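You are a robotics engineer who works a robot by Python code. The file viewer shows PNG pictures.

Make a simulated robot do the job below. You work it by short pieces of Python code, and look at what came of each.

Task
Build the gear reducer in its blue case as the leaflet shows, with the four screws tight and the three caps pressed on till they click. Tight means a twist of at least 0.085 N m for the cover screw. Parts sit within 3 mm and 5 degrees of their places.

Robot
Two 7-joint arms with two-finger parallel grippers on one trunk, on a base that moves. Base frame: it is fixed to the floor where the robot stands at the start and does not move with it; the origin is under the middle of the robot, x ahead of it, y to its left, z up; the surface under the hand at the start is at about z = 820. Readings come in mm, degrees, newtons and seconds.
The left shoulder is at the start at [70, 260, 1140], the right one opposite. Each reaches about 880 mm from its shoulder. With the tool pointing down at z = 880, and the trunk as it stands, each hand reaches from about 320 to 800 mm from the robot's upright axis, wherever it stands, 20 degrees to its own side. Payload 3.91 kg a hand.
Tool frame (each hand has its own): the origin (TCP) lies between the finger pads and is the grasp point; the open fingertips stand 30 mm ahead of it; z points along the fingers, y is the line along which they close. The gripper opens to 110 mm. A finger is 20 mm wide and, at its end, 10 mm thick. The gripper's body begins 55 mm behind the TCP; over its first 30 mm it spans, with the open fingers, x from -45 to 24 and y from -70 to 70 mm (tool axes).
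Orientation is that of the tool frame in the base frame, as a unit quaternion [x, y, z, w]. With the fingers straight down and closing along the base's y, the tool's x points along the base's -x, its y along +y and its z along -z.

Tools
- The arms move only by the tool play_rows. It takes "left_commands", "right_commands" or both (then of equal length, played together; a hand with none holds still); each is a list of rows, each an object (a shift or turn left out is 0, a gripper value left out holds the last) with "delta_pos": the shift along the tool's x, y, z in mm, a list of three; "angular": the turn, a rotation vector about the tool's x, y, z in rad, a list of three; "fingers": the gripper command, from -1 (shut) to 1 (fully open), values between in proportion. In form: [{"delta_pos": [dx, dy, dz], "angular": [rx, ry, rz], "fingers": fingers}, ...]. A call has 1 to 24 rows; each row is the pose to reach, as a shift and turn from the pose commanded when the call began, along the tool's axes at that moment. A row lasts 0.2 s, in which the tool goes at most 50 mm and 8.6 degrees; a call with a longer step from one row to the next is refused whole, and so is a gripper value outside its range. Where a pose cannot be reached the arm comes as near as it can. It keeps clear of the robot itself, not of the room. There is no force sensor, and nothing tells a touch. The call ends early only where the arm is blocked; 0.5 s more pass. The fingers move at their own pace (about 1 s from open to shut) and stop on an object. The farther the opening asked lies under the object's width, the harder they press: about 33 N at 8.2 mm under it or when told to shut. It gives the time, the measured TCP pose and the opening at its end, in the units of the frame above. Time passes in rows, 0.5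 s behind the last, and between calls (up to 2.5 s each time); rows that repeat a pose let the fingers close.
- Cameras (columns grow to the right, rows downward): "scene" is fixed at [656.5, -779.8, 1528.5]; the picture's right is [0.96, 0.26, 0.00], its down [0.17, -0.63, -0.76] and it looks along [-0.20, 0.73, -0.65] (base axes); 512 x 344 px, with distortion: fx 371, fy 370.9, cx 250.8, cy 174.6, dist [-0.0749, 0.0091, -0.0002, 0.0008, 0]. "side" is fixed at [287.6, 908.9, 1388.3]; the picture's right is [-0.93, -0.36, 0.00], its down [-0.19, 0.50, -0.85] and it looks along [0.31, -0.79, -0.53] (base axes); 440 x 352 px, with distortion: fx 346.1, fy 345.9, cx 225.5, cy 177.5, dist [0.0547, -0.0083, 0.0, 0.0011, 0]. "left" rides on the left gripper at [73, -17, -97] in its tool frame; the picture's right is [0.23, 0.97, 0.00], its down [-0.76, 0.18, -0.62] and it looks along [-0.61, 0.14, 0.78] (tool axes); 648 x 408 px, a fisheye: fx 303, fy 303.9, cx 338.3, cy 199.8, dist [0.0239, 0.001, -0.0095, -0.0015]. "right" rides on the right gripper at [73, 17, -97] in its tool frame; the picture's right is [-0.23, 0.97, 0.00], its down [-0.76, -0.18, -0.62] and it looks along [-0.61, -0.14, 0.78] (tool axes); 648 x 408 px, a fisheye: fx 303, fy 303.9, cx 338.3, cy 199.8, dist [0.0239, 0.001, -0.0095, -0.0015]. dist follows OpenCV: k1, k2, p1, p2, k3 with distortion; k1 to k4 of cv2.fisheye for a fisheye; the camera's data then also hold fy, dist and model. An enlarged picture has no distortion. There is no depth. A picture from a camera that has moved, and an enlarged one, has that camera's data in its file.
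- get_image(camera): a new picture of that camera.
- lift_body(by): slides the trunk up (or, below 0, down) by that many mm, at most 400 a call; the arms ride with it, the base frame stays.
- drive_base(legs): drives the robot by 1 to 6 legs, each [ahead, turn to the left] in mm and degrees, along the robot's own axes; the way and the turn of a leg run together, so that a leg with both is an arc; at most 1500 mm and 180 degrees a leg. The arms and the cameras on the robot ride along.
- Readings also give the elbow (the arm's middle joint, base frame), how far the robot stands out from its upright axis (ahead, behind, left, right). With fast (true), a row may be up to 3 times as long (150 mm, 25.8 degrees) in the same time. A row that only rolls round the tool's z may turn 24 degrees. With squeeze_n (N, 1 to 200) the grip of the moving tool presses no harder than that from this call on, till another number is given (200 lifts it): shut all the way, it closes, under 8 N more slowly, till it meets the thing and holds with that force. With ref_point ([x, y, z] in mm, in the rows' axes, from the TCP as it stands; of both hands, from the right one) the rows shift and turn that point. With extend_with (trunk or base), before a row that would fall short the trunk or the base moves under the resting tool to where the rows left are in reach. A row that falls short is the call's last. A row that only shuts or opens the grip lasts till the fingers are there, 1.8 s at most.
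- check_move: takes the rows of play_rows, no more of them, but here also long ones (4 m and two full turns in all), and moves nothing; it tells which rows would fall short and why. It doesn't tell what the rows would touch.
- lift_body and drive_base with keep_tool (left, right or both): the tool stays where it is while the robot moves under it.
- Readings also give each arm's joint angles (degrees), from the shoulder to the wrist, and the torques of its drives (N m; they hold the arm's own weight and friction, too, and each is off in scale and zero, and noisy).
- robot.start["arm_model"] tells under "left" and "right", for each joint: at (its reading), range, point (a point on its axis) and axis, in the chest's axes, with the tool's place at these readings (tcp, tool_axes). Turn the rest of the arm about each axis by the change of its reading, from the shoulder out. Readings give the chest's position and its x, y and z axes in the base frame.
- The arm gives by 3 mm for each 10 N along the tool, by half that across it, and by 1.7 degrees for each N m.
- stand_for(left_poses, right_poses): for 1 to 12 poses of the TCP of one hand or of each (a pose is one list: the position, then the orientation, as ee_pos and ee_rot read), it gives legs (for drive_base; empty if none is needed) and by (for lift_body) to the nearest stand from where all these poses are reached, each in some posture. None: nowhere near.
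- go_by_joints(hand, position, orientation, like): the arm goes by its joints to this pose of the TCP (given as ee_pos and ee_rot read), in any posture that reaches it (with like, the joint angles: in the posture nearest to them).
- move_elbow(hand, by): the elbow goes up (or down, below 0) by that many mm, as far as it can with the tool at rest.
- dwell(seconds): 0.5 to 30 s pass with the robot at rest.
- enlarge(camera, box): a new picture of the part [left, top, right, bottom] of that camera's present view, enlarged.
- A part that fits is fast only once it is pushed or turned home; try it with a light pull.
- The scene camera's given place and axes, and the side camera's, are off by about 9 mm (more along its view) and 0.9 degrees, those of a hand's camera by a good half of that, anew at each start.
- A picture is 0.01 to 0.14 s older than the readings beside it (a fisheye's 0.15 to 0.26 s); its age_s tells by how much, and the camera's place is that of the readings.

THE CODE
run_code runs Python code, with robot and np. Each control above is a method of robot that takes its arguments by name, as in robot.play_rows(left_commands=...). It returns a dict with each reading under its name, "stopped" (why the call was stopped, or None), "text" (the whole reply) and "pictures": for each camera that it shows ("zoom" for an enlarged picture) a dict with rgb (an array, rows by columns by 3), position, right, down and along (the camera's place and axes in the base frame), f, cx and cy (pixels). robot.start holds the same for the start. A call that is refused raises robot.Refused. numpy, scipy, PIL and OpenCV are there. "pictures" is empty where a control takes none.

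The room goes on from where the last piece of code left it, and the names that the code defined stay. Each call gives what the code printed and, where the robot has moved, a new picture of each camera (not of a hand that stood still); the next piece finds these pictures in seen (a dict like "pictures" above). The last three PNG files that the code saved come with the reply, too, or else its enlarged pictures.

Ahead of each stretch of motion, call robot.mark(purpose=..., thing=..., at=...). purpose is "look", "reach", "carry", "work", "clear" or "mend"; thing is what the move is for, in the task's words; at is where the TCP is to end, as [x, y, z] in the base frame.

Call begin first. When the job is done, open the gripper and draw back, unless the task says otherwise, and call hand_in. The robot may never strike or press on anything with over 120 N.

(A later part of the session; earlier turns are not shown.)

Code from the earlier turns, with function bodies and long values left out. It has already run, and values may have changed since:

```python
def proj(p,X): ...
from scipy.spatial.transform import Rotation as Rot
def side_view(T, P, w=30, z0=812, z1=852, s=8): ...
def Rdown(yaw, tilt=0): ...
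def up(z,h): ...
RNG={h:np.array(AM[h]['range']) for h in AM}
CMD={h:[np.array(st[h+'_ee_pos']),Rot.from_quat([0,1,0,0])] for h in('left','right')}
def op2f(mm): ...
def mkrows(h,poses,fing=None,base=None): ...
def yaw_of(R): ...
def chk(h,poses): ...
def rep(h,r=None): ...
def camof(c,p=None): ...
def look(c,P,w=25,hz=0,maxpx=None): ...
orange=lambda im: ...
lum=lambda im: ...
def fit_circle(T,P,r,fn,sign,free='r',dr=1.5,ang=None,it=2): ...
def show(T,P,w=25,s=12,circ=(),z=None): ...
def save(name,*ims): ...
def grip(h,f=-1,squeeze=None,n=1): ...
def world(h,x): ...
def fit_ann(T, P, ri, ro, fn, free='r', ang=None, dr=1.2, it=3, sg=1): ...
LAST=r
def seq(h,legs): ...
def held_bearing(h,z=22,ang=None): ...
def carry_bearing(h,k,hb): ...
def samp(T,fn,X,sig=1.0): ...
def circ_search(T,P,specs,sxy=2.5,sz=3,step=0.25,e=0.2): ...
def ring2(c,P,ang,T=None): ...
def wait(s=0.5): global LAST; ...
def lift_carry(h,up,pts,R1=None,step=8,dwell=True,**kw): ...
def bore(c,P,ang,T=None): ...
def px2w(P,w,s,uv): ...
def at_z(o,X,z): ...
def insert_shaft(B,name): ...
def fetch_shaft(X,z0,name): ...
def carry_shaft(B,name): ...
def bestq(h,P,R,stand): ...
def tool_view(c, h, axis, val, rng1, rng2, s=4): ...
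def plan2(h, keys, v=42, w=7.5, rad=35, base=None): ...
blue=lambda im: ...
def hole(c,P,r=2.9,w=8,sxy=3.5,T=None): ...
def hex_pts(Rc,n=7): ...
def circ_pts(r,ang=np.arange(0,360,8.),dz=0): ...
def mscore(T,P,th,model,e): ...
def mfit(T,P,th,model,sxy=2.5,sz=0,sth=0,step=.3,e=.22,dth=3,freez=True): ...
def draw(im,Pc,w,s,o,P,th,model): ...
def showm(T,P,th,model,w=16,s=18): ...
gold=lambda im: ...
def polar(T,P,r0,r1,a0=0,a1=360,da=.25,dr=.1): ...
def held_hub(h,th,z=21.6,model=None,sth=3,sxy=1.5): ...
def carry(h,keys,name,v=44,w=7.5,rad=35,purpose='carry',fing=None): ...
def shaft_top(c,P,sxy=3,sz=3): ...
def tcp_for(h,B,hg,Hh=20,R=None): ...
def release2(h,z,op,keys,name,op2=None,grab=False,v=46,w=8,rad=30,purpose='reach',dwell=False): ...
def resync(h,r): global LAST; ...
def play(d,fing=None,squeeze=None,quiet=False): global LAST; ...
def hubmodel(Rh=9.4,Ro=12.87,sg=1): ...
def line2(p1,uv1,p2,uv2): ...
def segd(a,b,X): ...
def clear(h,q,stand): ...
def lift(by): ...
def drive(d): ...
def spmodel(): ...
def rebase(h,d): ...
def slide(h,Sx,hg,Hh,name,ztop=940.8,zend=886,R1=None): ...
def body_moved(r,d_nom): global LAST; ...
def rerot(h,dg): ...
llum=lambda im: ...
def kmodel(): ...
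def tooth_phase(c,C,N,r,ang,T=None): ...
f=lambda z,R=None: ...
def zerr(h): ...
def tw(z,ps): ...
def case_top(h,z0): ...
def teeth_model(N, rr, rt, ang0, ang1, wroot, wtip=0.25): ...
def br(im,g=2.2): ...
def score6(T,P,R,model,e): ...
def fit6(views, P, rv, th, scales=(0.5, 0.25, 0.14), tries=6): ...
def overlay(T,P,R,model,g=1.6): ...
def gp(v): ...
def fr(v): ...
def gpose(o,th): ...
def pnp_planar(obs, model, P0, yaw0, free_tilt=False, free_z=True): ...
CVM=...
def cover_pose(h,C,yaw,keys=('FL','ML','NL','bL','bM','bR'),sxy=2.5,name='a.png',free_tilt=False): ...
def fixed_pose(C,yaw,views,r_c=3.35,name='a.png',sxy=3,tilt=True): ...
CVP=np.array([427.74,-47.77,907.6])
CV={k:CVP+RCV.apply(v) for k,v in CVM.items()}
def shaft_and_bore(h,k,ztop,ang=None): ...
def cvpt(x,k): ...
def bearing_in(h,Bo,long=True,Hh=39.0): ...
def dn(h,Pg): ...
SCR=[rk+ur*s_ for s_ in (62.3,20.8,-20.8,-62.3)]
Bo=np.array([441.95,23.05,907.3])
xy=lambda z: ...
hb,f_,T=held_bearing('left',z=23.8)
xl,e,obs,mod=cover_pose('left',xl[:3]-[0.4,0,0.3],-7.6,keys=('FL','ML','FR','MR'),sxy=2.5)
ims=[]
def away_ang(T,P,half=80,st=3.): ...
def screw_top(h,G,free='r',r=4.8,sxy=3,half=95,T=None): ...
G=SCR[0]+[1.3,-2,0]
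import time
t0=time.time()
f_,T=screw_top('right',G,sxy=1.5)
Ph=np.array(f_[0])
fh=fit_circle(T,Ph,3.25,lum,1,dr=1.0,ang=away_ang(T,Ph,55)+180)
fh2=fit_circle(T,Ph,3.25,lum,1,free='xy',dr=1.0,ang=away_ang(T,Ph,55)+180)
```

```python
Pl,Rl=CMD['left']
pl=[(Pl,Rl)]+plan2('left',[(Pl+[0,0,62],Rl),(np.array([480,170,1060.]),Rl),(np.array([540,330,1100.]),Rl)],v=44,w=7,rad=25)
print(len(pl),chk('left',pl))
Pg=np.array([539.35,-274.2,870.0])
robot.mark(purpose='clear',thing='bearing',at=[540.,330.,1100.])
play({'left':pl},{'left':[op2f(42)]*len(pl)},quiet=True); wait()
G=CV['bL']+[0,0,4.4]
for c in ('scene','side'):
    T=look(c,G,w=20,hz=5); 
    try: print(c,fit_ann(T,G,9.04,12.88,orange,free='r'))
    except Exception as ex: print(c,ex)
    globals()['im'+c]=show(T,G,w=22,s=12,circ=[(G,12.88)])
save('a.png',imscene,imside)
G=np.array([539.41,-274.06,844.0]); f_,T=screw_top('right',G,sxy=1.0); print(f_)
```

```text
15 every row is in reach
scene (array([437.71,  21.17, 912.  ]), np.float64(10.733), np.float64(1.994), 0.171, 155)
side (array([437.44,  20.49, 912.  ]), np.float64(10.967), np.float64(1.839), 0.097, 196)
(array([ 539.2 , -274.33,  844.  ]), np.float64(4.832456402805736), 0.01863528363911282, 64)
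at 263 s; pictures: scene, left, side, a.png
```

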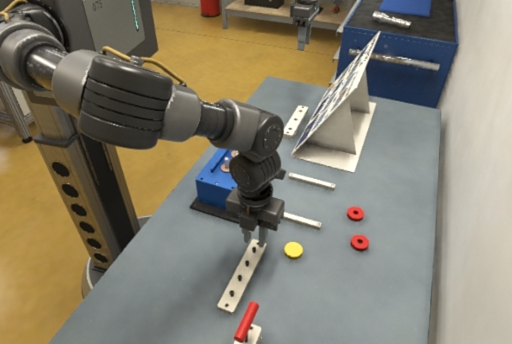

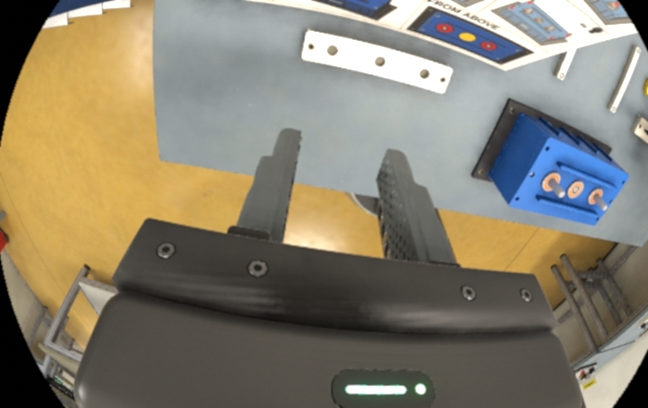

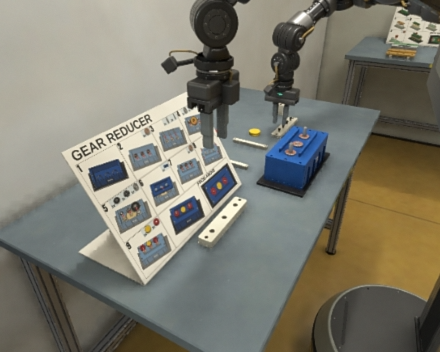

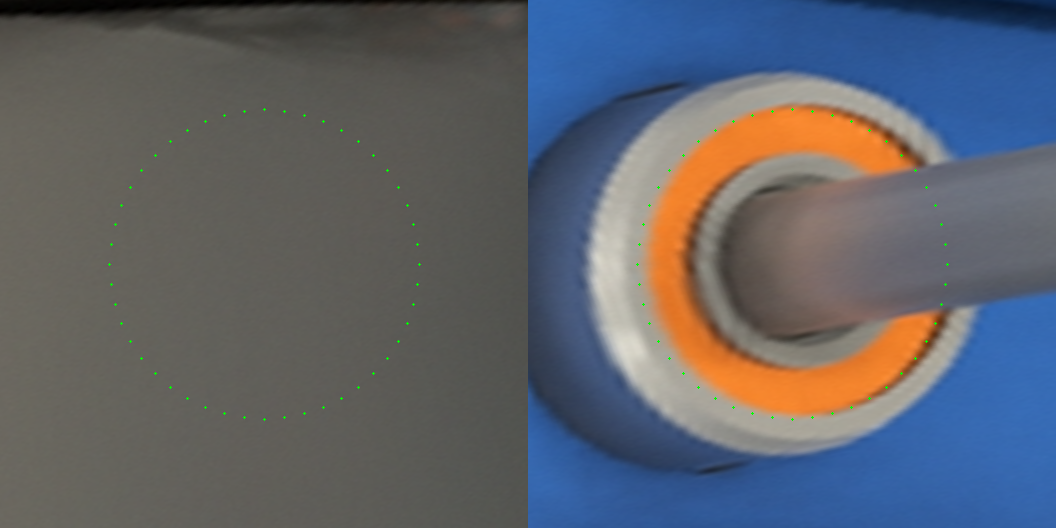

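```python
Pg=np.array([539.17,-274.4,870.0])
robot.mark(purpose='reach',thing='screw',at=Pg.tolist())
play({'right':dn('right',Pg)},{'right':[op2f(24)]+[op2f(18)]*4},quiet=True)
grip('right',-1); wait()
G=world('right',np.array([0,0,26.]))
T=look('right',G,w=12,hz=8)
save('a.png',br(up(T[0],648),2.0),br(show(T,G,w=10,s=32,circ=[(G,4.83),(G,3.15)]),2.0))
print(LAST['right_joint torques'])
```

```text
right t 265.3 pos [ 537.2 -275.2  870.8] err [-2.  -0.8  0.8] rot err [-0.16  0.01  0.21] open 8.7 q [94.1, 29.2, -126.8, 91.4, -55.3, 2.6, -110.3] chest [-0.8, 0.4, 1261.5]
[24.09, 0.32, 7.57, -0.85, -0.22, 0.23, -0.25]
at 266 s; pictures: scene, right, side, a.png
```

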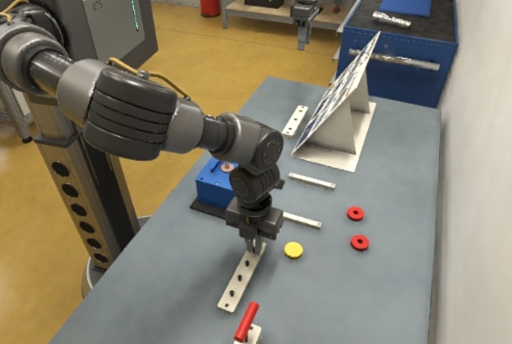

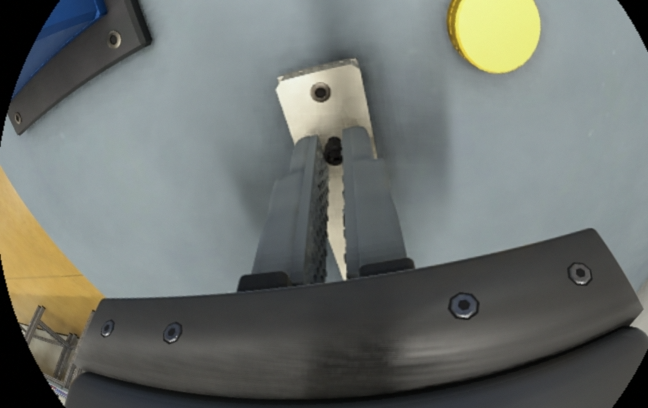

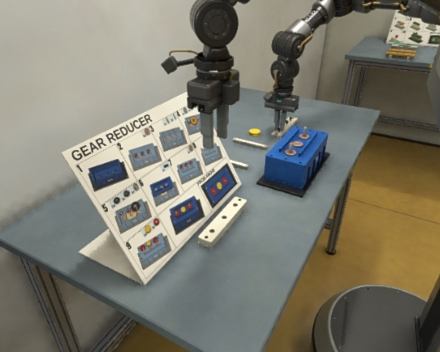

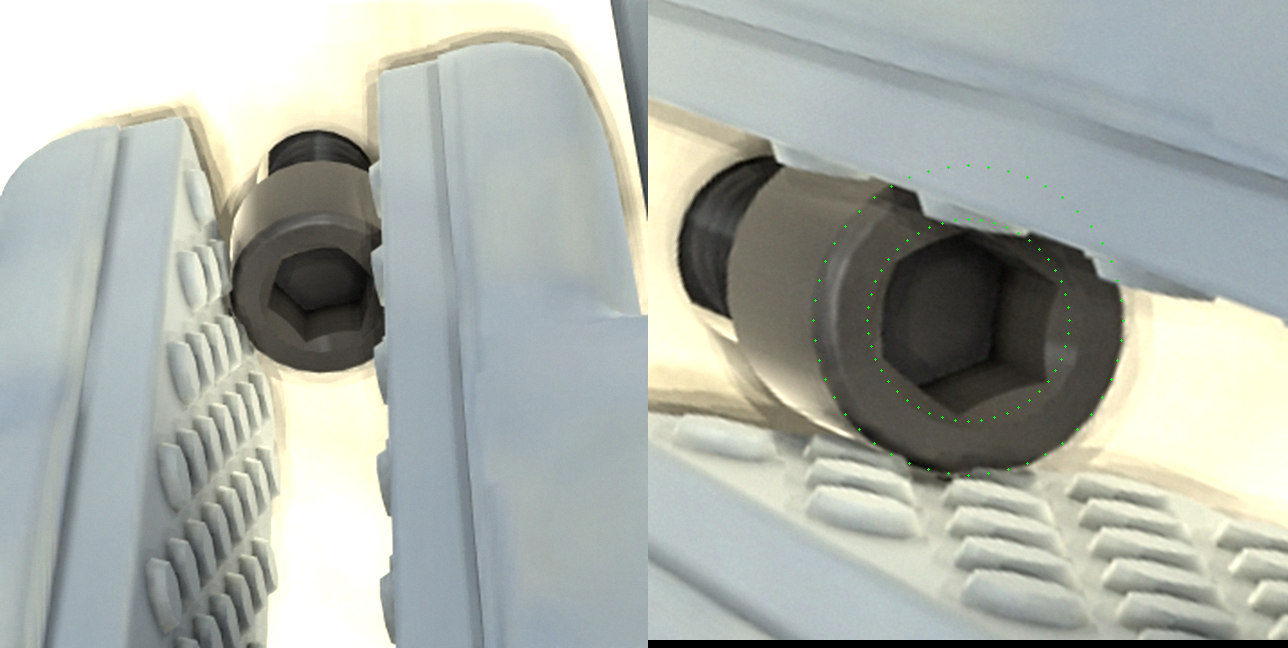

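```python
P,R=CMD['right']
Pt=CV['FR']+[3.0,1.0,0]; Pt[2]=964.5
R340=Rdown(340)
p0=[(P+[0,0,4],R),(P+[0,0,13],R)]
p=plan2('right',[(P+[0,0,60],Rdown(272)),(np.array([500,-222,985.]),Rdown(308)),(Pt+[0,0,16],Rdown(336)),(Pt,R340)],v=34,w=8,rad=22,base=p0[-1])
p=p0+p
print(len(p),chk('right',p))
for q in p: print(np.round(q[0]),round(yaw_of(q[1])%360))
robot.mark(purpose='carry',thing='screw to the far right corner',at=Pt.tolist())
play({'right':p},quiet=True); wait(); rep('right')
print(LAST['right_joint torques'])
G=world('right',np.array([0,0,38.]))
T=look('right',G,w=14,hz=18)
Ts=look('scene',G+[-3,-1,0],w=14,hz=22); Td=look('side',G+[-3,-1,0],w=14,hz=22)
save('a.png',br(up(T[0],648),1.6),br(side_view(Ts,G+[-3,-1,0],w=16,z0=897,z1=943,s=14),1.5),br(side_view(Td,G+[-3,-1,0],w=16,z0=897,z1=943,s=14),1.5))
```

```text
17 every row is in reach
[ 539. -274.  874.] 262
[ 539. -274.  883.] 262
[ 539. -274.  891.] 264
[ 539. -274.  906.] 267
[ 537. -271.  928.] 272
[ 531. -263.  942.] 279
[ 523. -253.  953.] 287
[ 515. -243.  963.] 294
[ 507. -232.  974.] 301
[ 499. -219.  982.] 309
[ 488. -204.  984.] 316
[ 477. -188.  983.] 323
[ 467. -173.  981.] 330
[ 460. -163.  978.] 335
[ 458. -159.  971.] 338
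[ 458. -159.  966.] 340
[ 458. -159.  964.] 340
right t 270.1 pos [ 454.2 -159.6  963.4] err [-3.6 -0.4 -1.1] rot err [-0.04 -0.23  0.44] open 8.7 q [107.8, 18.5, -125.0, 116.2, -56.9, 2.9, -157.1] chest [-1.5, -0.2, 1260.0]
[22.54, 1.4, 7.61, -0.88, -0.23, 0.18, -0.23]
at 270 s; pictures: scene, right, side, a.png
```

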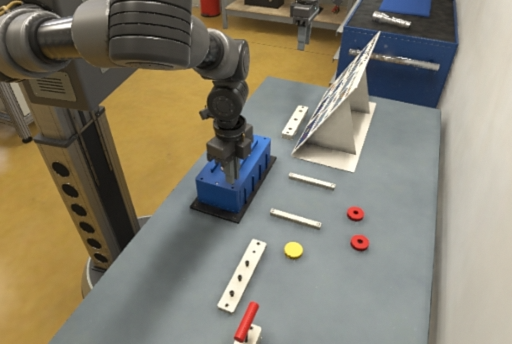

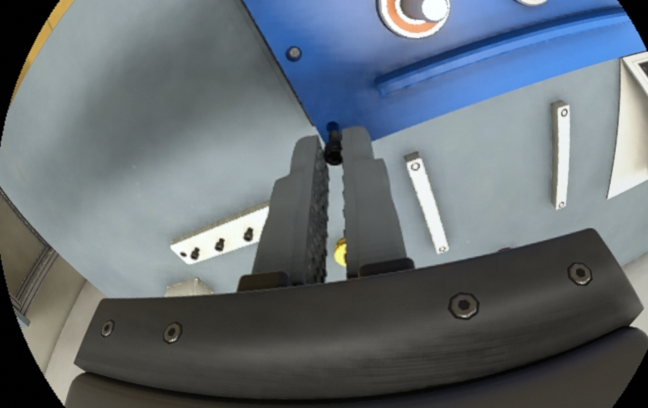

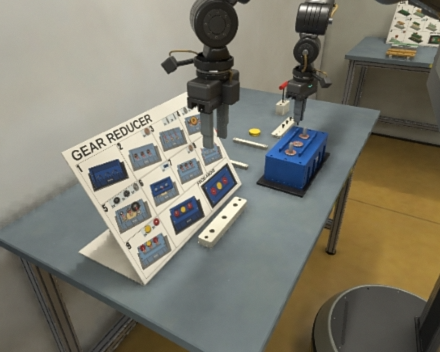

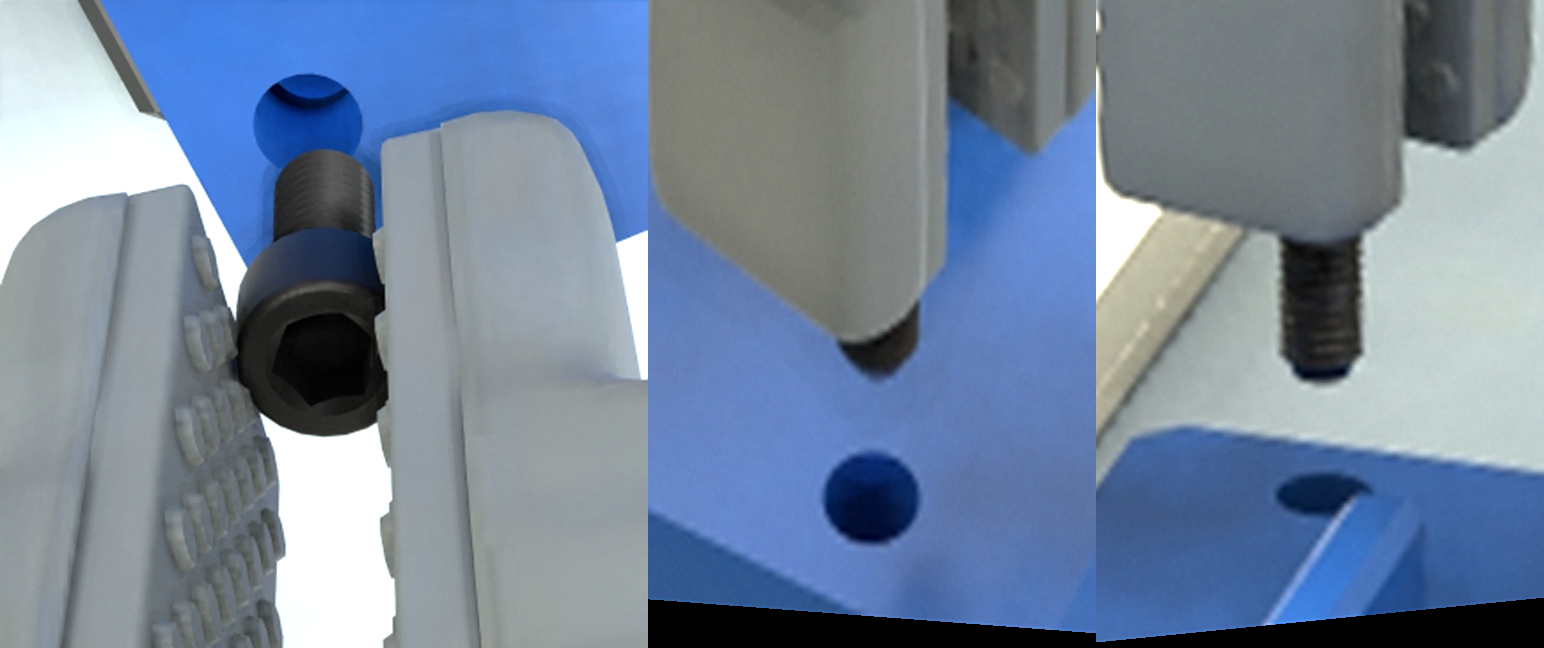

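```python
def corner_hole(h,G,zfree=True):
    T=look(h,G,w=9,hz=3)
    ang=away_ang(T,G,125,3.)+180
    o_=circ_search(T,G,[(3.41,blue,1,ang)],sxy=3,sz=0,e=0.35)
    Pq=np.array(o_[0]) if isinstance(o_,tuple) else np.array(o_)
    return Pq,T,ang
G=CV['FR']+[3.3,0.8,0.5]
T=look('right',G,w=9,hz=3)
f_,T=hole('right',G,r=3.41,w=9,sxy=3)[:2]; print(f_)
ang=away_ang(T,G,125,3.)+180
f1=fit_circle(T,np.array(f_[0]),3.41,blue,1,free='z',dr=0.5,ang=ang); print(f1)
fM,TM=hole('right',CV['MR']+[3.3,0.8,0.5],r=3.82,w=9,sxy=3)[:2]; print(fM)
xx,ee=pnp_planar([(T[0]['position'],np.array(f1[0])),(TM[0]['position'],np.array(fM[0]))],np.array([CVM['FR'],CVM['MR']],float),CVP+[3,1,0],-8.3); print(xx,cvpt(xx,'FR'))
Gt=world('right',np.array([0,0,47.0])); Tt=look('right',Gt,w=9,hz=5)
save('a.png',br(show(T,np.array(f1[0]),w=8,s=32,circ=[(np.array(f1[0]),3.41)]),1.6),br(show(Tt,Gt,w=8,s=32,circ=[(Gt,2.9),(Gt,2.2)]),2))
print(CMD['right'][0])
```

```text
(array([ 457.85, -160.78,  908.1 ]), np.float64(3.479679260408495), 0.0013346983164395088, 92)
(array([ 456.74, -159.98,  911.  ]), 3.41, 0.012845846153968, 84)
(array([ 416.2 , -154.41,  908.1 ]), np.float64(3.890921600210238), 0.0026242703815133606, 120)
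[432.42 -47.85 908.55  -8.68] [ 457.67 -160.65  908.55]
[ 457.81 -159.15  964.5 ]
at 270 s; pictures: a.png
```

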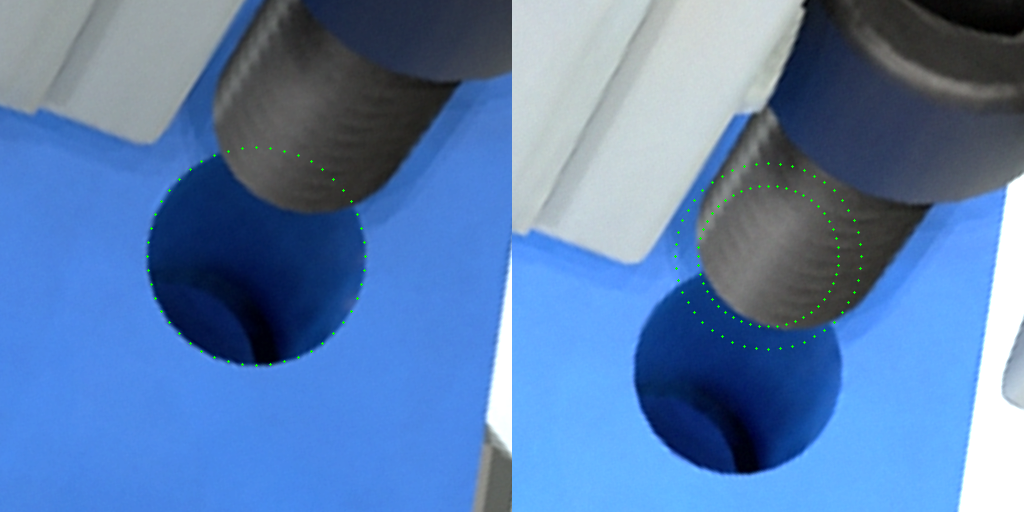

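```python
Bo=np.array([457.65,-160.55,908.55])
xy=lambda z: np.array([Bo[0],Bo[1],z])
robot.mark(purpose='work',thing='set the screw into its hole',at=xy(943.8).tolist())
play({'right':seq('right',[(xy(961),4),(xy(957),4),(xy(952),2.5),(xy(947),2.6),(xy(943.8),1.7)])},quiet=True); wait(); rep('right')
print(LAST['right_joint torques'])
def screw_state(k,name='a.png',off=(3,0,0.5),cams=('scene','side')):
    h='right'
    G=world(h,np.array([0,0,26.])); T=look(h,G,w=12,hz=8)
    ims=[br(show(T,G,w=9,s=26,circ=[(G,4.83),(G,3.15)]),2.0)]
    for c in cams:
        Tc=look(c,CV[k]+[0,0,8],w=14,hz=14); ims.append(br(side_view(Tc,CV[k],w=16,z0=898,z1=930,s=14.6),1.5))
    save(name,*ims); return T
T=screw_state('FR')
fM,TM=hole('right',cvpt(xx,'MR'),r=3.82,w=9,sxy=2)[:2]; print(fM,cvpt(xx,'MR'))
```

```text
right t 272.5 pos [ 454.7 -160.7  943.9] err [-2.9 -0.1  0.1] rot err [-0.   -0.    0.42] open 8.7 q [105.8, 18.1, -126.7, 115.0, -55.2, 1.1, -158.0] chest [-0.8, 0.4, 1260.7]
[22.16, 0.96, 6.23, -1.34, -0.93, -0.06, -0.22]
(array([ 416.12, -154.37,  908.55]), np.float64(3.8347078090370865), 0.0019757743755839385, 119) [ 416.16 -154.31  908.55]
at 272 s; pictures: scene, right, side, a.png
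```

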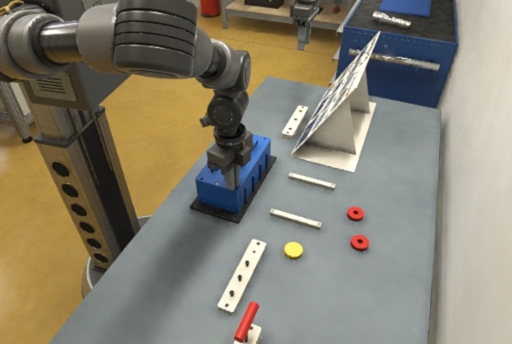

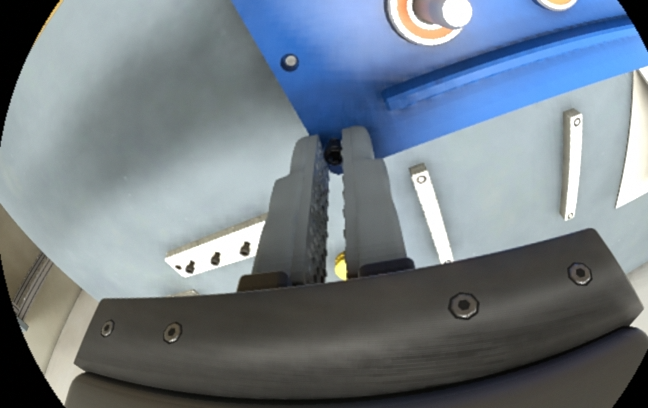

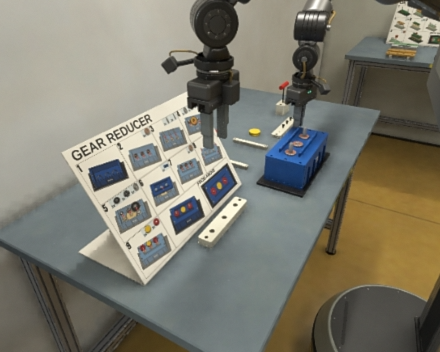

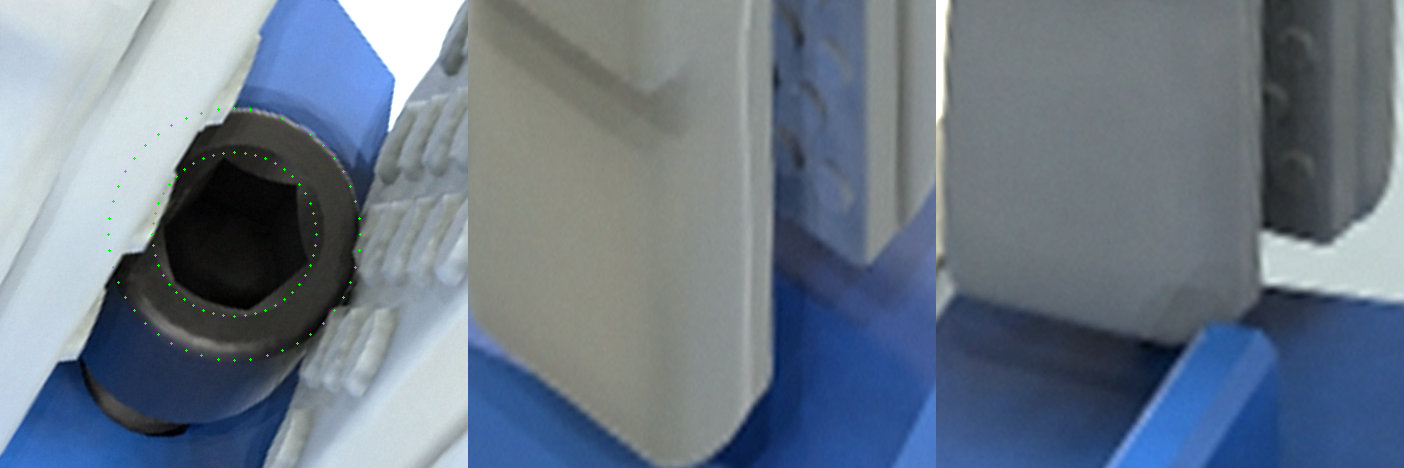

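```python
def visible(h,G,m=12):
    uv=proj(camof(h),np.array(G,float)); uv=np.array(uv).reshape(-1)
    return m<uv[0]<648-m and m<uv[1]<408-m, np.round(uv)
for k in CV: print(k,visible('right',cvpt(xx,k)))
G=cvpt(xx,'bR')+[0,0,4.4]; T2=look('right',G,w=20)
print(fit_ann(T2,G,9.04,12.88,orange,free='z'),fit_ann(T2,G,9.04,12.88,orange,free='r'),G)
save('a.png',show(T2,G,w=22,s=12))
```

```text
FL (np.False_, array([671.,  37.]))
ML (np.False_, array([659., -27.]))
NL (np.False_, array([633., -87.]))
FR (np.True_, array([335., 146.]))
MR (np.True_, array([290.,  63.]))
NR (np.False_, array([238., -29.]))
bL (np.False_, array([630., -31.]))
bM (np.False_, array([552., -26.]))
bR (np.False_, array([427.,   5.]))
(array([425.28, -96.91, 911.64]), 10.96, np.float64(1.945), 0.02, 161) (array([425.04, -97.21, 912.95]), np.float64(10.837), np.float64(1.922), 0.02, 161) [424.87 -97.27 912.95]
at 272 s; pictures: a.png
```

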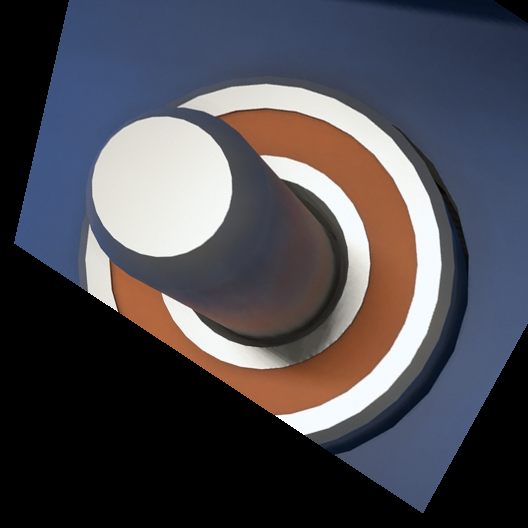

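```python
tq0=LAST['right_joint torques']
robot.mark(purpose='work',thing='set the screw into its hole',at=xy(941.3).tolist())
play({'right':seq('right',[(xy(941.3),1.3)])},quiet=True); wait(); rep('right')
print(tq0,LAST['right_joint torques'])
T2=look('right',G,w=20)
print(fit_ann(T2,G,9.04,12.88,orange,free='z'),fit_ann(T2,G,9.04,12.88,orange,free='r'))
fM,TM=hole('right',cvpt(xx,'MR'),r=3.82,w=9,sxy=2)[:2]; print(fM)
T=screw_state('FR')
```

```text
right t 273.6 pos [ 454.7 -160.7  943.9] err [-2.9 -0.1  2.6] rot err [-0.02 -0.11  0.42] open 8.7 q [105.7, 18.0, -126.7, 114.9, -55.2, 1.0, -158.0] chest [-1.2, 0.5, 1260.8]
[22.16, 0.96, 6.23, -1.34, -0.93, -0.06, -0.22] [19.99, 0.76, 5.25, -0.64, -0.61, -0.05, -0.21]
(array([425.23, -96.94, 909.28]), 10.96, np.float64(1.944), 0.02, 161) (array([424.55, -97.78, 912.95]), np.float64(10.615), np.float64(1.882), 0.02, 161)
(array([ 415.84, -153.77,  908.55]), np.float64(3.7556550360162038), 0.001402976389487609, 120)
at 274 s; pictures: scene, side, a.png
```

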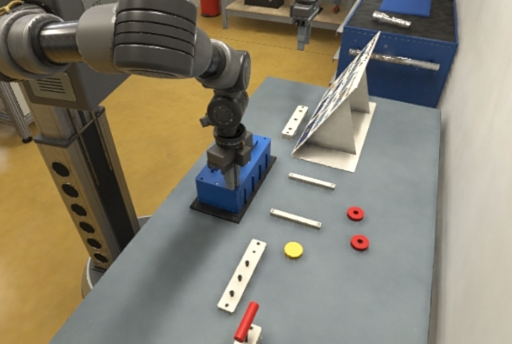

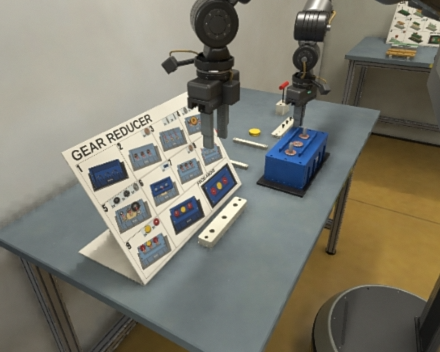

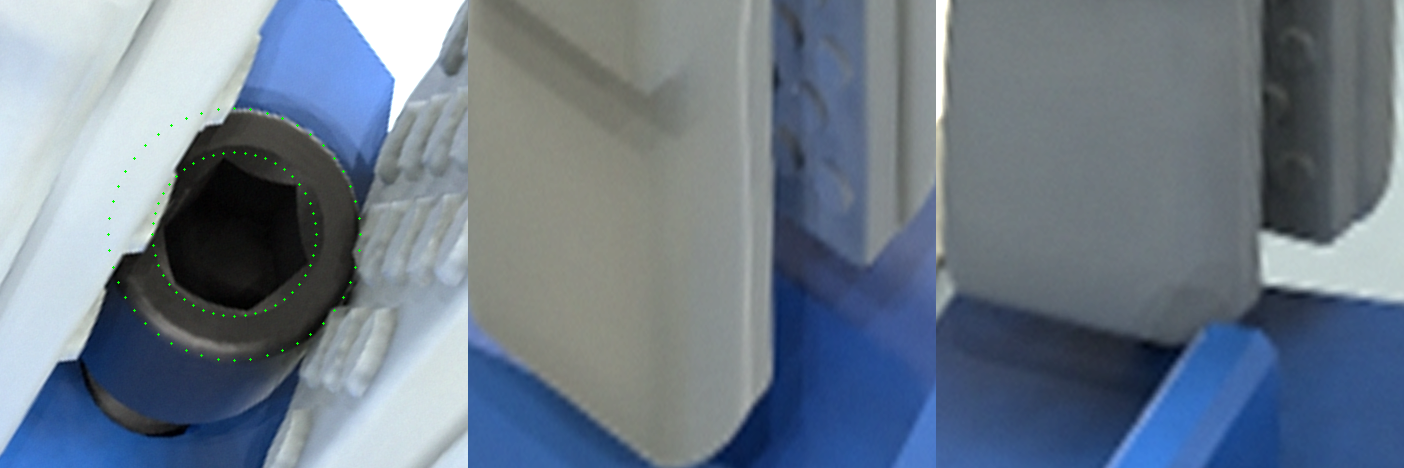

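```python
def roll_rows(h,deg,step=23,base=None,dz=0.0):
    # deg>0: clockwise seen from above (about the tool's +z)
    P,R=base or CMD[h]
    n=int(np.ceil(abs(deg)/step))+1
    w=np.ones(n); w[0]=w[-1]=0.5; a=np.cumsum(w)/w.sum()*deg
    return [(P+[0,0,dz*x/deg],R*Rot.from_rotvec([0,0,np.radians(x)])) for x in a]
def raw_roll(h,deg,step=23,pre=None,post=None):
    # rows are turns about the tool's z from the commanded pose; split so that each call stays under 180 degrees if needed
    n=int(np.ceil(abs(deg)/step))+1
    w=np.ones(n); w[0]=w[-1]=0.5; a=np.cumsum(w)/w.sum()*deg
    rows=[{'delta_pos':[0,0,0],'angular':[0,0,float(np.radians(x))]} for x in a]
    return rows
rows=raw_roll('right',320)
print(len(rows),robot.check_move(right_commands=rows)['text'][:300])
rows2=mkrows('right',roll_rows('right',320)); print([round(r['angular'][2],2) for r in rows2])
print(robot.check_move(right_commands=rows2)['text'][:300]); print(RNG['right'] if isinstance(RNG,dict) else RNG)
```

```text
15 every row is in reach
[0.2, 0.6, 1.0, 1.4, 1.8, 2.19, 2.59, 2.99, -2.89, -2.49, -2.09, -1.7, -1.3, -0.9, -0.7]
right hand would fall short: row 9, 10, 11, 12, 13, 14, 15 (row 9: joint 3, 7 at its end (1 is at the shoulder); short by 1.0 mm and 146.0 degrees; another posture of the arm reaches the last pose; with extend_with the robot looks for a place from which the rows are in reach)
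[[ -66.  170.]
 [ -23.  147.]
 [-147.  147.]
 [   2.  144.]
 [ -84.   84.]
 [-115.  115.]
 [-172.  172.]]
at 274 s; pictures: scene, side
```

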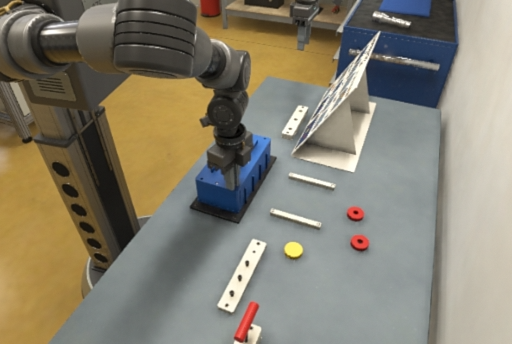

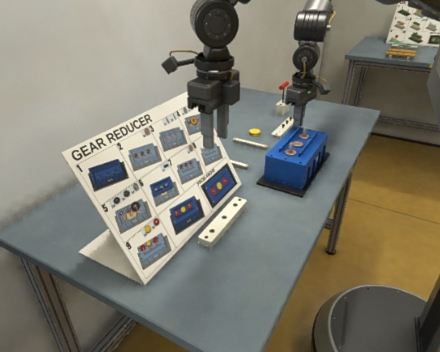

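```python
def play_raw(h,rows,**kw):
    global LAST
    r=robot.play_rows(**{h+'_commands':rows},**kw); LAST=r
    if r['stopped']:
        print('STOPPED',r['stopped']); resync(h,r); raise RuntimeError(r['text'][:600])
    P,R=CMD[h]; l=rows[-1]
    CMD[h]=[P+R.apply(l.get('delta_pos',[0,0,0])),R*Rot.from_rotvec(l.get('angular',[0,0,0]))]
    return r
TQ=[]
def note(tag,h='right'):
    q=LAST[h+'_joint angles']; t=LAST[h+'_joint torques']
    TQ.append((tag,q[6],t[6])); print(tag,'t',LAST['time_s'],'pos',LAST[h+'_ee_pos'],'cmd',np.round(CMD[h][0],1),'yaw',round(yaw_of(CMD[h][1])%360,1),'q7',q[6],'tq',t,'open',LAST[h+'_opening'])
robot.mark(purpose='work',thing='turn the screw in',at=CMD['right'][0].tolist())
r=play_raw('right',rows); note('turn1'); wait(); note('turn1w'); rep('right')
T=screw_state('FR')
```

```text
turn1 t 277.0 pos [456.4, -161.3, 943.8] cmd [ 457.6 -160.6  941.3] yaw 20.0 q7 159.4 tq [19.89, 1.91, 6.35, -0.73, -0.73, -0.08, -0.25] open 8.7
turn1w t 277.5 pos [456.4, -161.3, 943.8] cmd [ 457.6 -160.6  941.3] yaw 20.0 q7 159.4 tq [20.67, 0.88, 6.56, -0.29, -0.66, 0.03, -0.23] open 8.7
right t 277.5 pos [ 456.4 -161.3  943.8] err [-1.2 -0.8  2.5] rot err [-0.05 -0.36  0.28] open 8.7 q [96.3, 22.6, -111.7, 113.8, -70.0, -2.6, 159.4] chest [-2.0, 1.5, 1262.5]
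at 277 s; pictures: scene, right, side, a.png
```

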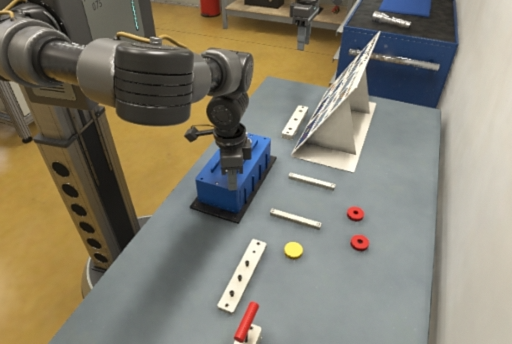

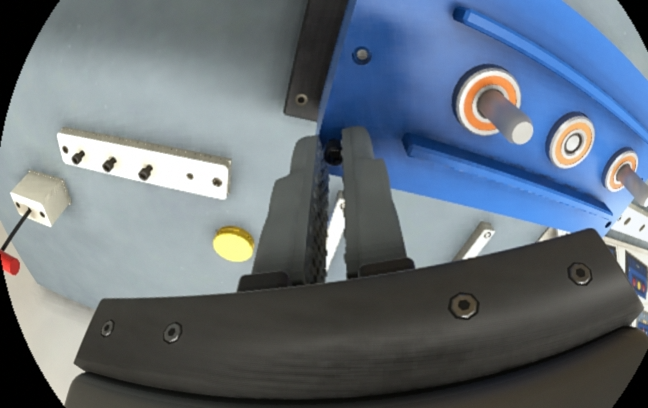

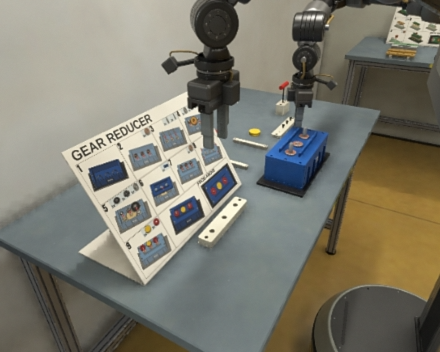

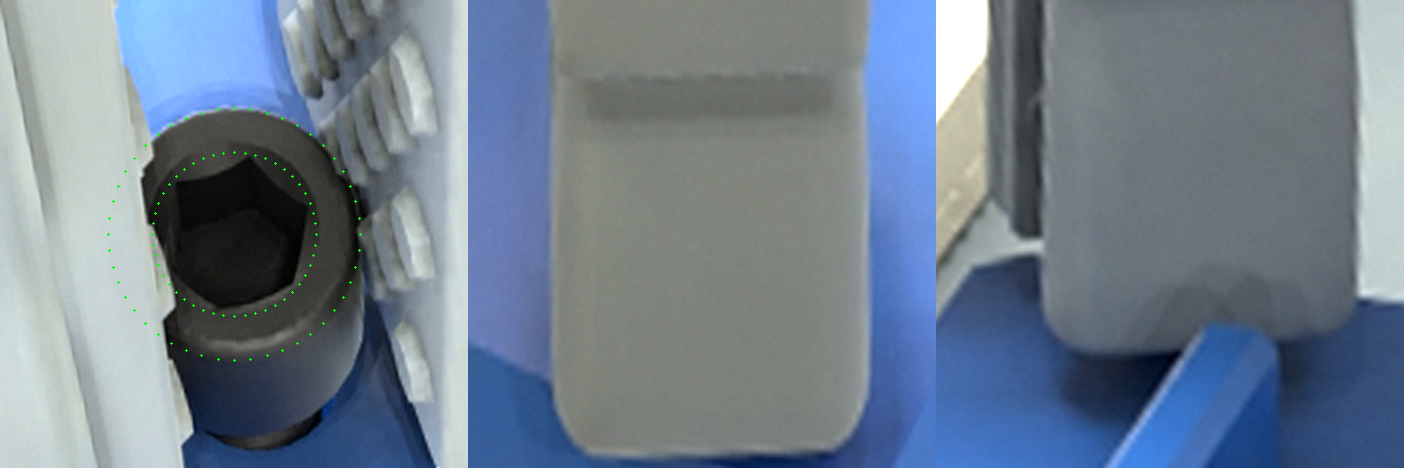

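```python
def cover_from_rings(h,x0,keys=('bR','bM'),holes=(),prot=4.5,verbose=True):
    obs=[];mod=[]
    for k in keys:
        G=cvpt(x0,k)+[0,0,prot]; T=look(h,G,w=20)
        f_=fit_ann(T,G,9.04,12.88,orange,free='r',dr=2.5); f_=fit_ann(T,np.array(f_[0]),9.04,12.88,orange,free='r')
        fz=fit_ann(T,np.array(f_[0]),9.04,12.88,orange,free='z')
        if verbose: print(k,f_[0],fz[0],fz[3:])
        obs.append((T[0]['position'],np.array(f_[0]))); mod.append(np.array(CVM[k])+[0,0.2,prot])
    for k in holes:
        G=cvpt(x0,k); r=3.82 if k[0]=='M' else 3.41
        f_,T=hole(h,G,r=r,w=r+6,sxy=2.5)[:2]
        if verbose: print(k,f_)
        obs.append((T[0]['position'],np.array(f_[0]))); mod.append(CVM[k])
    x,e=pnp_planar(obs,np.array(mod,float),x0[:3],x0[3])
    return x,e
x0=np.array([430.5,-47.5,905.5,-8.3])
x1,e=cover_from_rings('right',x0,('bR','bM'),('MR',)); print(np.round(x1,2),np.round(e,2),'TCP above cover',CMD['right'][0][2]-x1[2],cvpt(x1,'FR'))
```

```text
bR [425.33 -96.66 910.  ] [425.23 -96.88 910.36] (0.021, 188)
bM [434.31 -37.69 910.  ] [434.34 -37.62 909.94] (0.063, 240)
MR (array([ 416.3 , -154.69,  905.5 ]), np.float64(3.865950739352148), 0.036419675594772105, 87)
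[432.6  -48.17 906.21  -8.75] [ 0.11  0.3  -0.06 -0.15 -0.06 -0.15] TCP above cover 35.09232029856037 [ 457.72 -161.    906.21]
at 277 s; pictures: 925_zoom.png, 926_zoom.png, 927_zoom.png
```

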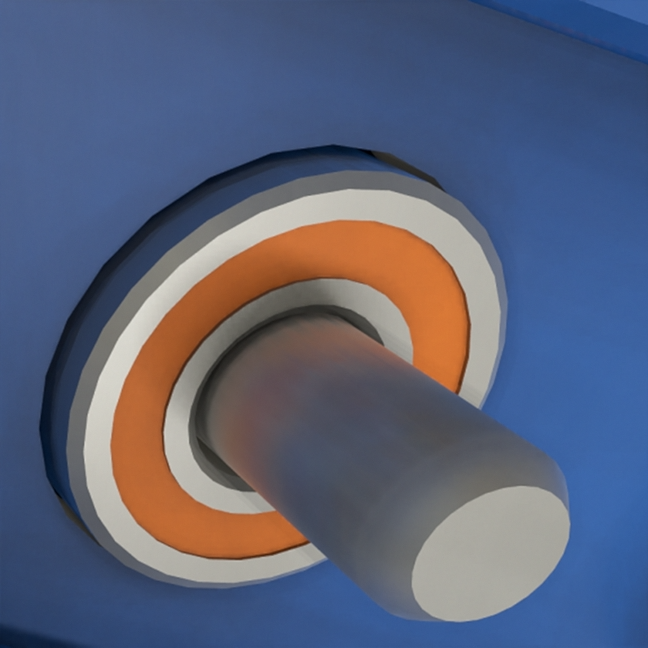

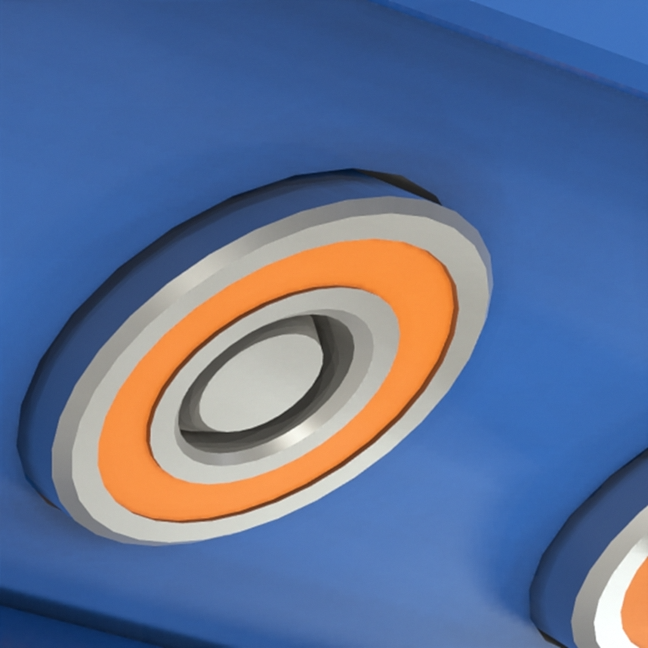

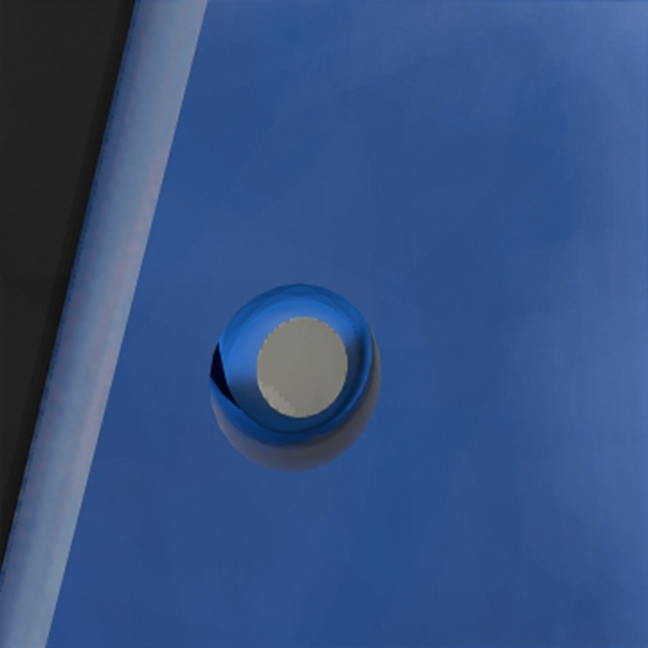

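```python
def unwind(h,deg,op=17,step=23.5):
    rows=[{'delta_pos':[0,0,0],'angular':[0,0,0],'fingers':op2f(op)}]+raw_roll(h,-deg,step)
    return play_raw(h,rows)
robot.mark(purpose='work',thing='turn the screw in',at=CMD['right'][0].tolist())
r=unwind('right',324); wait(); note('unwound'); rep('right')
G=world('right',np.array([0,0,24.5]))
T=look('right',G,w=12,hz=8)
Gb=np.array([425.3,-96.9,911.6]); T2=look('right',Gb,w=20); print(fit_ann(T2,Gb,9.04,12.88,orange,free='z'))
save('a.png',br(show(T,G,w=10,s=32,circ=[(G,4.83),(G,3.15)]),2.0))
```

```text
unwound t 281.9 pos [454.8, -160.9, 940.1] cmd [ 457.6 -160.6  941.3] yaw 344.0 q7 -161.8 tq [22.3, 1.35, 7.5, -0.76, -0.23, 0.21, -0.17] open 16.5
right t 281.9 pos [ 454.8 -160.9  940.1] err [-2.8 -0.3 -1.2] rot err [ 0.1  -0.13  0.02] open 16.5 q [105.7, 17.5, -128.1, 114.7, -53.7, 0.6, -161.8] chest [-1.4, 1.1, 1263.0]
(array([424.83, -96.37, 912.88]), 10.96, np.float64(1.945), 0.02, 171)
at 282 s; pictures: scene, right, side, a.png
```

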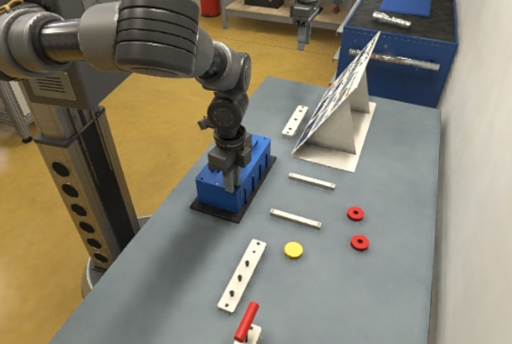

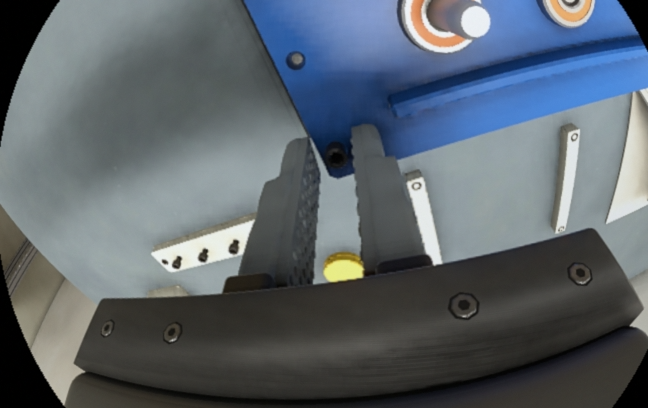

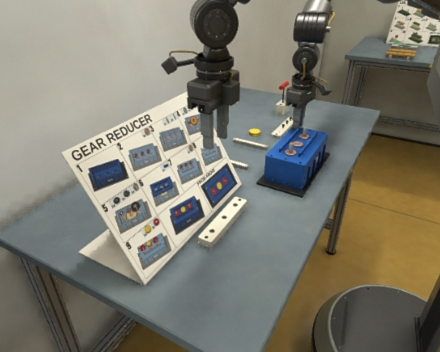

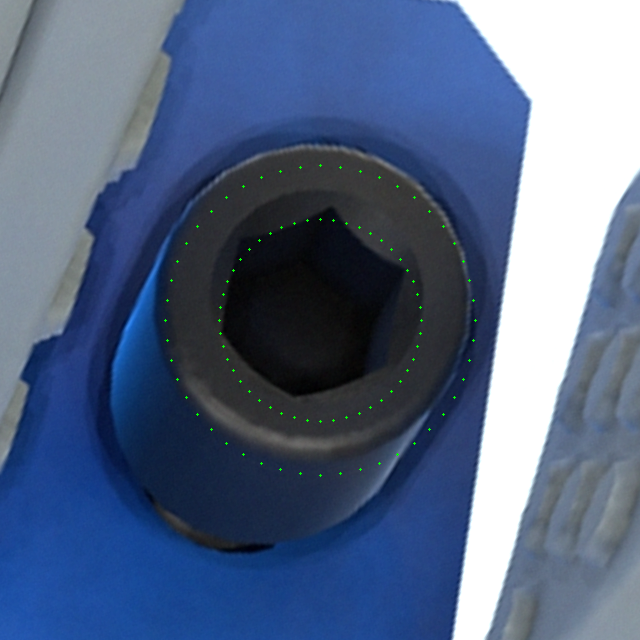

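```python
def stroke(h,deg,step=23.5,squeeze=None):
    rows=[{'delta_pos':[0,0,0],'angular':[0,0,0],'fingers':-1}]+raw_roll(h,deg,step)
    kw={} if squeeze is None else {'squeeze_n':squeeze}
    return play_raw(h,rows,**kw)
r=stroke('right',328); note('turn2'); wait(); note('turn2w')
x1,e=cover_from_rings('right',x1+[0,0,2,0],('bR','bM'),('MR',)); print(np.round(x1,2),np.round(e,2),'TCP above cover',CMD['right'][0][2]-x1[2],cvpt(x1,'FR'))
G=world('right',np.array([0,0,23.]))
T=look('right',G,w=12,hz=8)
save('a.png',br(show(T,G,w=10,s=32,circ=[(G,4.83),(G,3.15)]),2.0))
```

```text
turn2 t 286.0 pos [454.5, -160.6, 941.7] cmd [ 457.6 -160.6  941.3] yaw 16.0 q7 162.7 tq [23.7, 3.33, 7.73, -1.34, -1.84, -0.18, -0.2] open 8.5
turn2w t 286.5 pos [454.6, -160.6, 941.7] cmd [ 457.6 -160.6  941.3] yaw 16.0 q7 162.7 tq [23.95, 3.53, 7.71, -0.6, -1.68, -0.26, -0.3] open 8.5
bR [425.18 -96.99 912.71] [425.19 -96.98 912.69] (0.021, 189)
bM [433.69 -38.47 912.71] [434.07 -37.32 911.66] (0.066, 240)
MR (array([ 416.6 , -154.89,  908.21]), np.float64(3.878778838915313), 0.0012216539564708917, 102)
[432.29 -48.13 908.23  -8.35] [ 0.12  0.4  -0.06 -0.2  -0.06 -0.2 ] TCP above cover 33.072719389714166 [ 458.21 -160.79  908.23]
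at 287 s; pictures: scene, right, side, a.png
```

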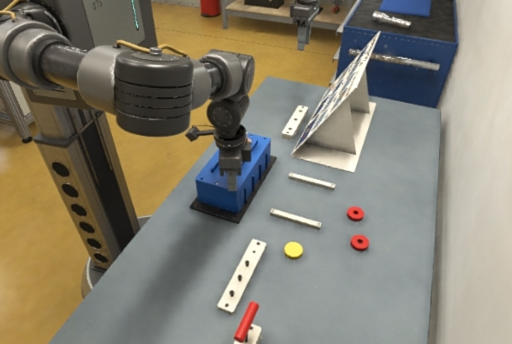

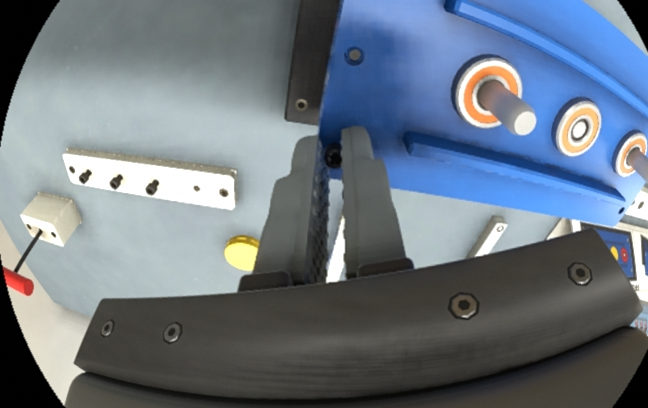

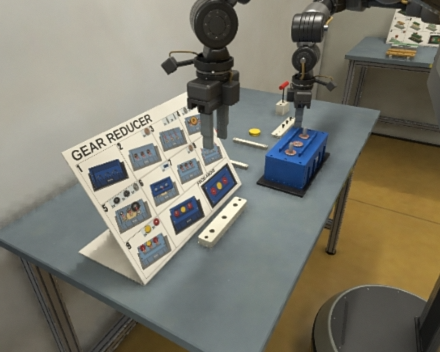

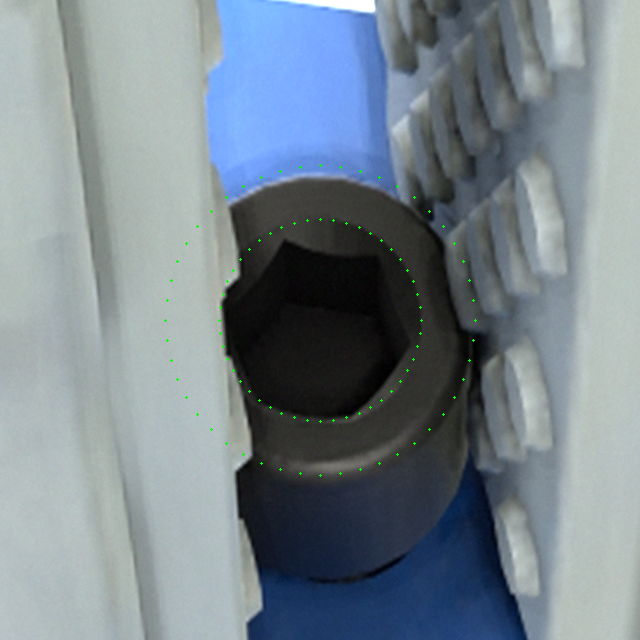

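```python
r=unwind('right',328); wait(); note('unwound'); 
G=world('right',np.array([0,0,24.5]))
T=look('right',G,w=16,hz=8)
Gb=np.array([425.3,-96.9,911.6]); T2=look('right',Gb,w=20); print(fit_ann(T2,Gb,9.04,12.88,orange,free='z'))
save('a.png',br(show(T,G,w=10,s=32,circ=[(G,4.83),(G,3.15)]),2.0))
```

```text
unwound t 291.1 pos [454.9, -162.1, 942.1] cmd [ 457.6 -160.6  941.3] yaw 344.0 q7 -161.6 tq [21.77, 1.3, 7.3, -0.86, -0.25, 0.21, -0.22] open 17.6
(array([424.29, -95.8 , 912.42]), 10.96, np.float64(1.939), 0.02, 164)
at 291 s; pictures: scene, right, side, a.png
```

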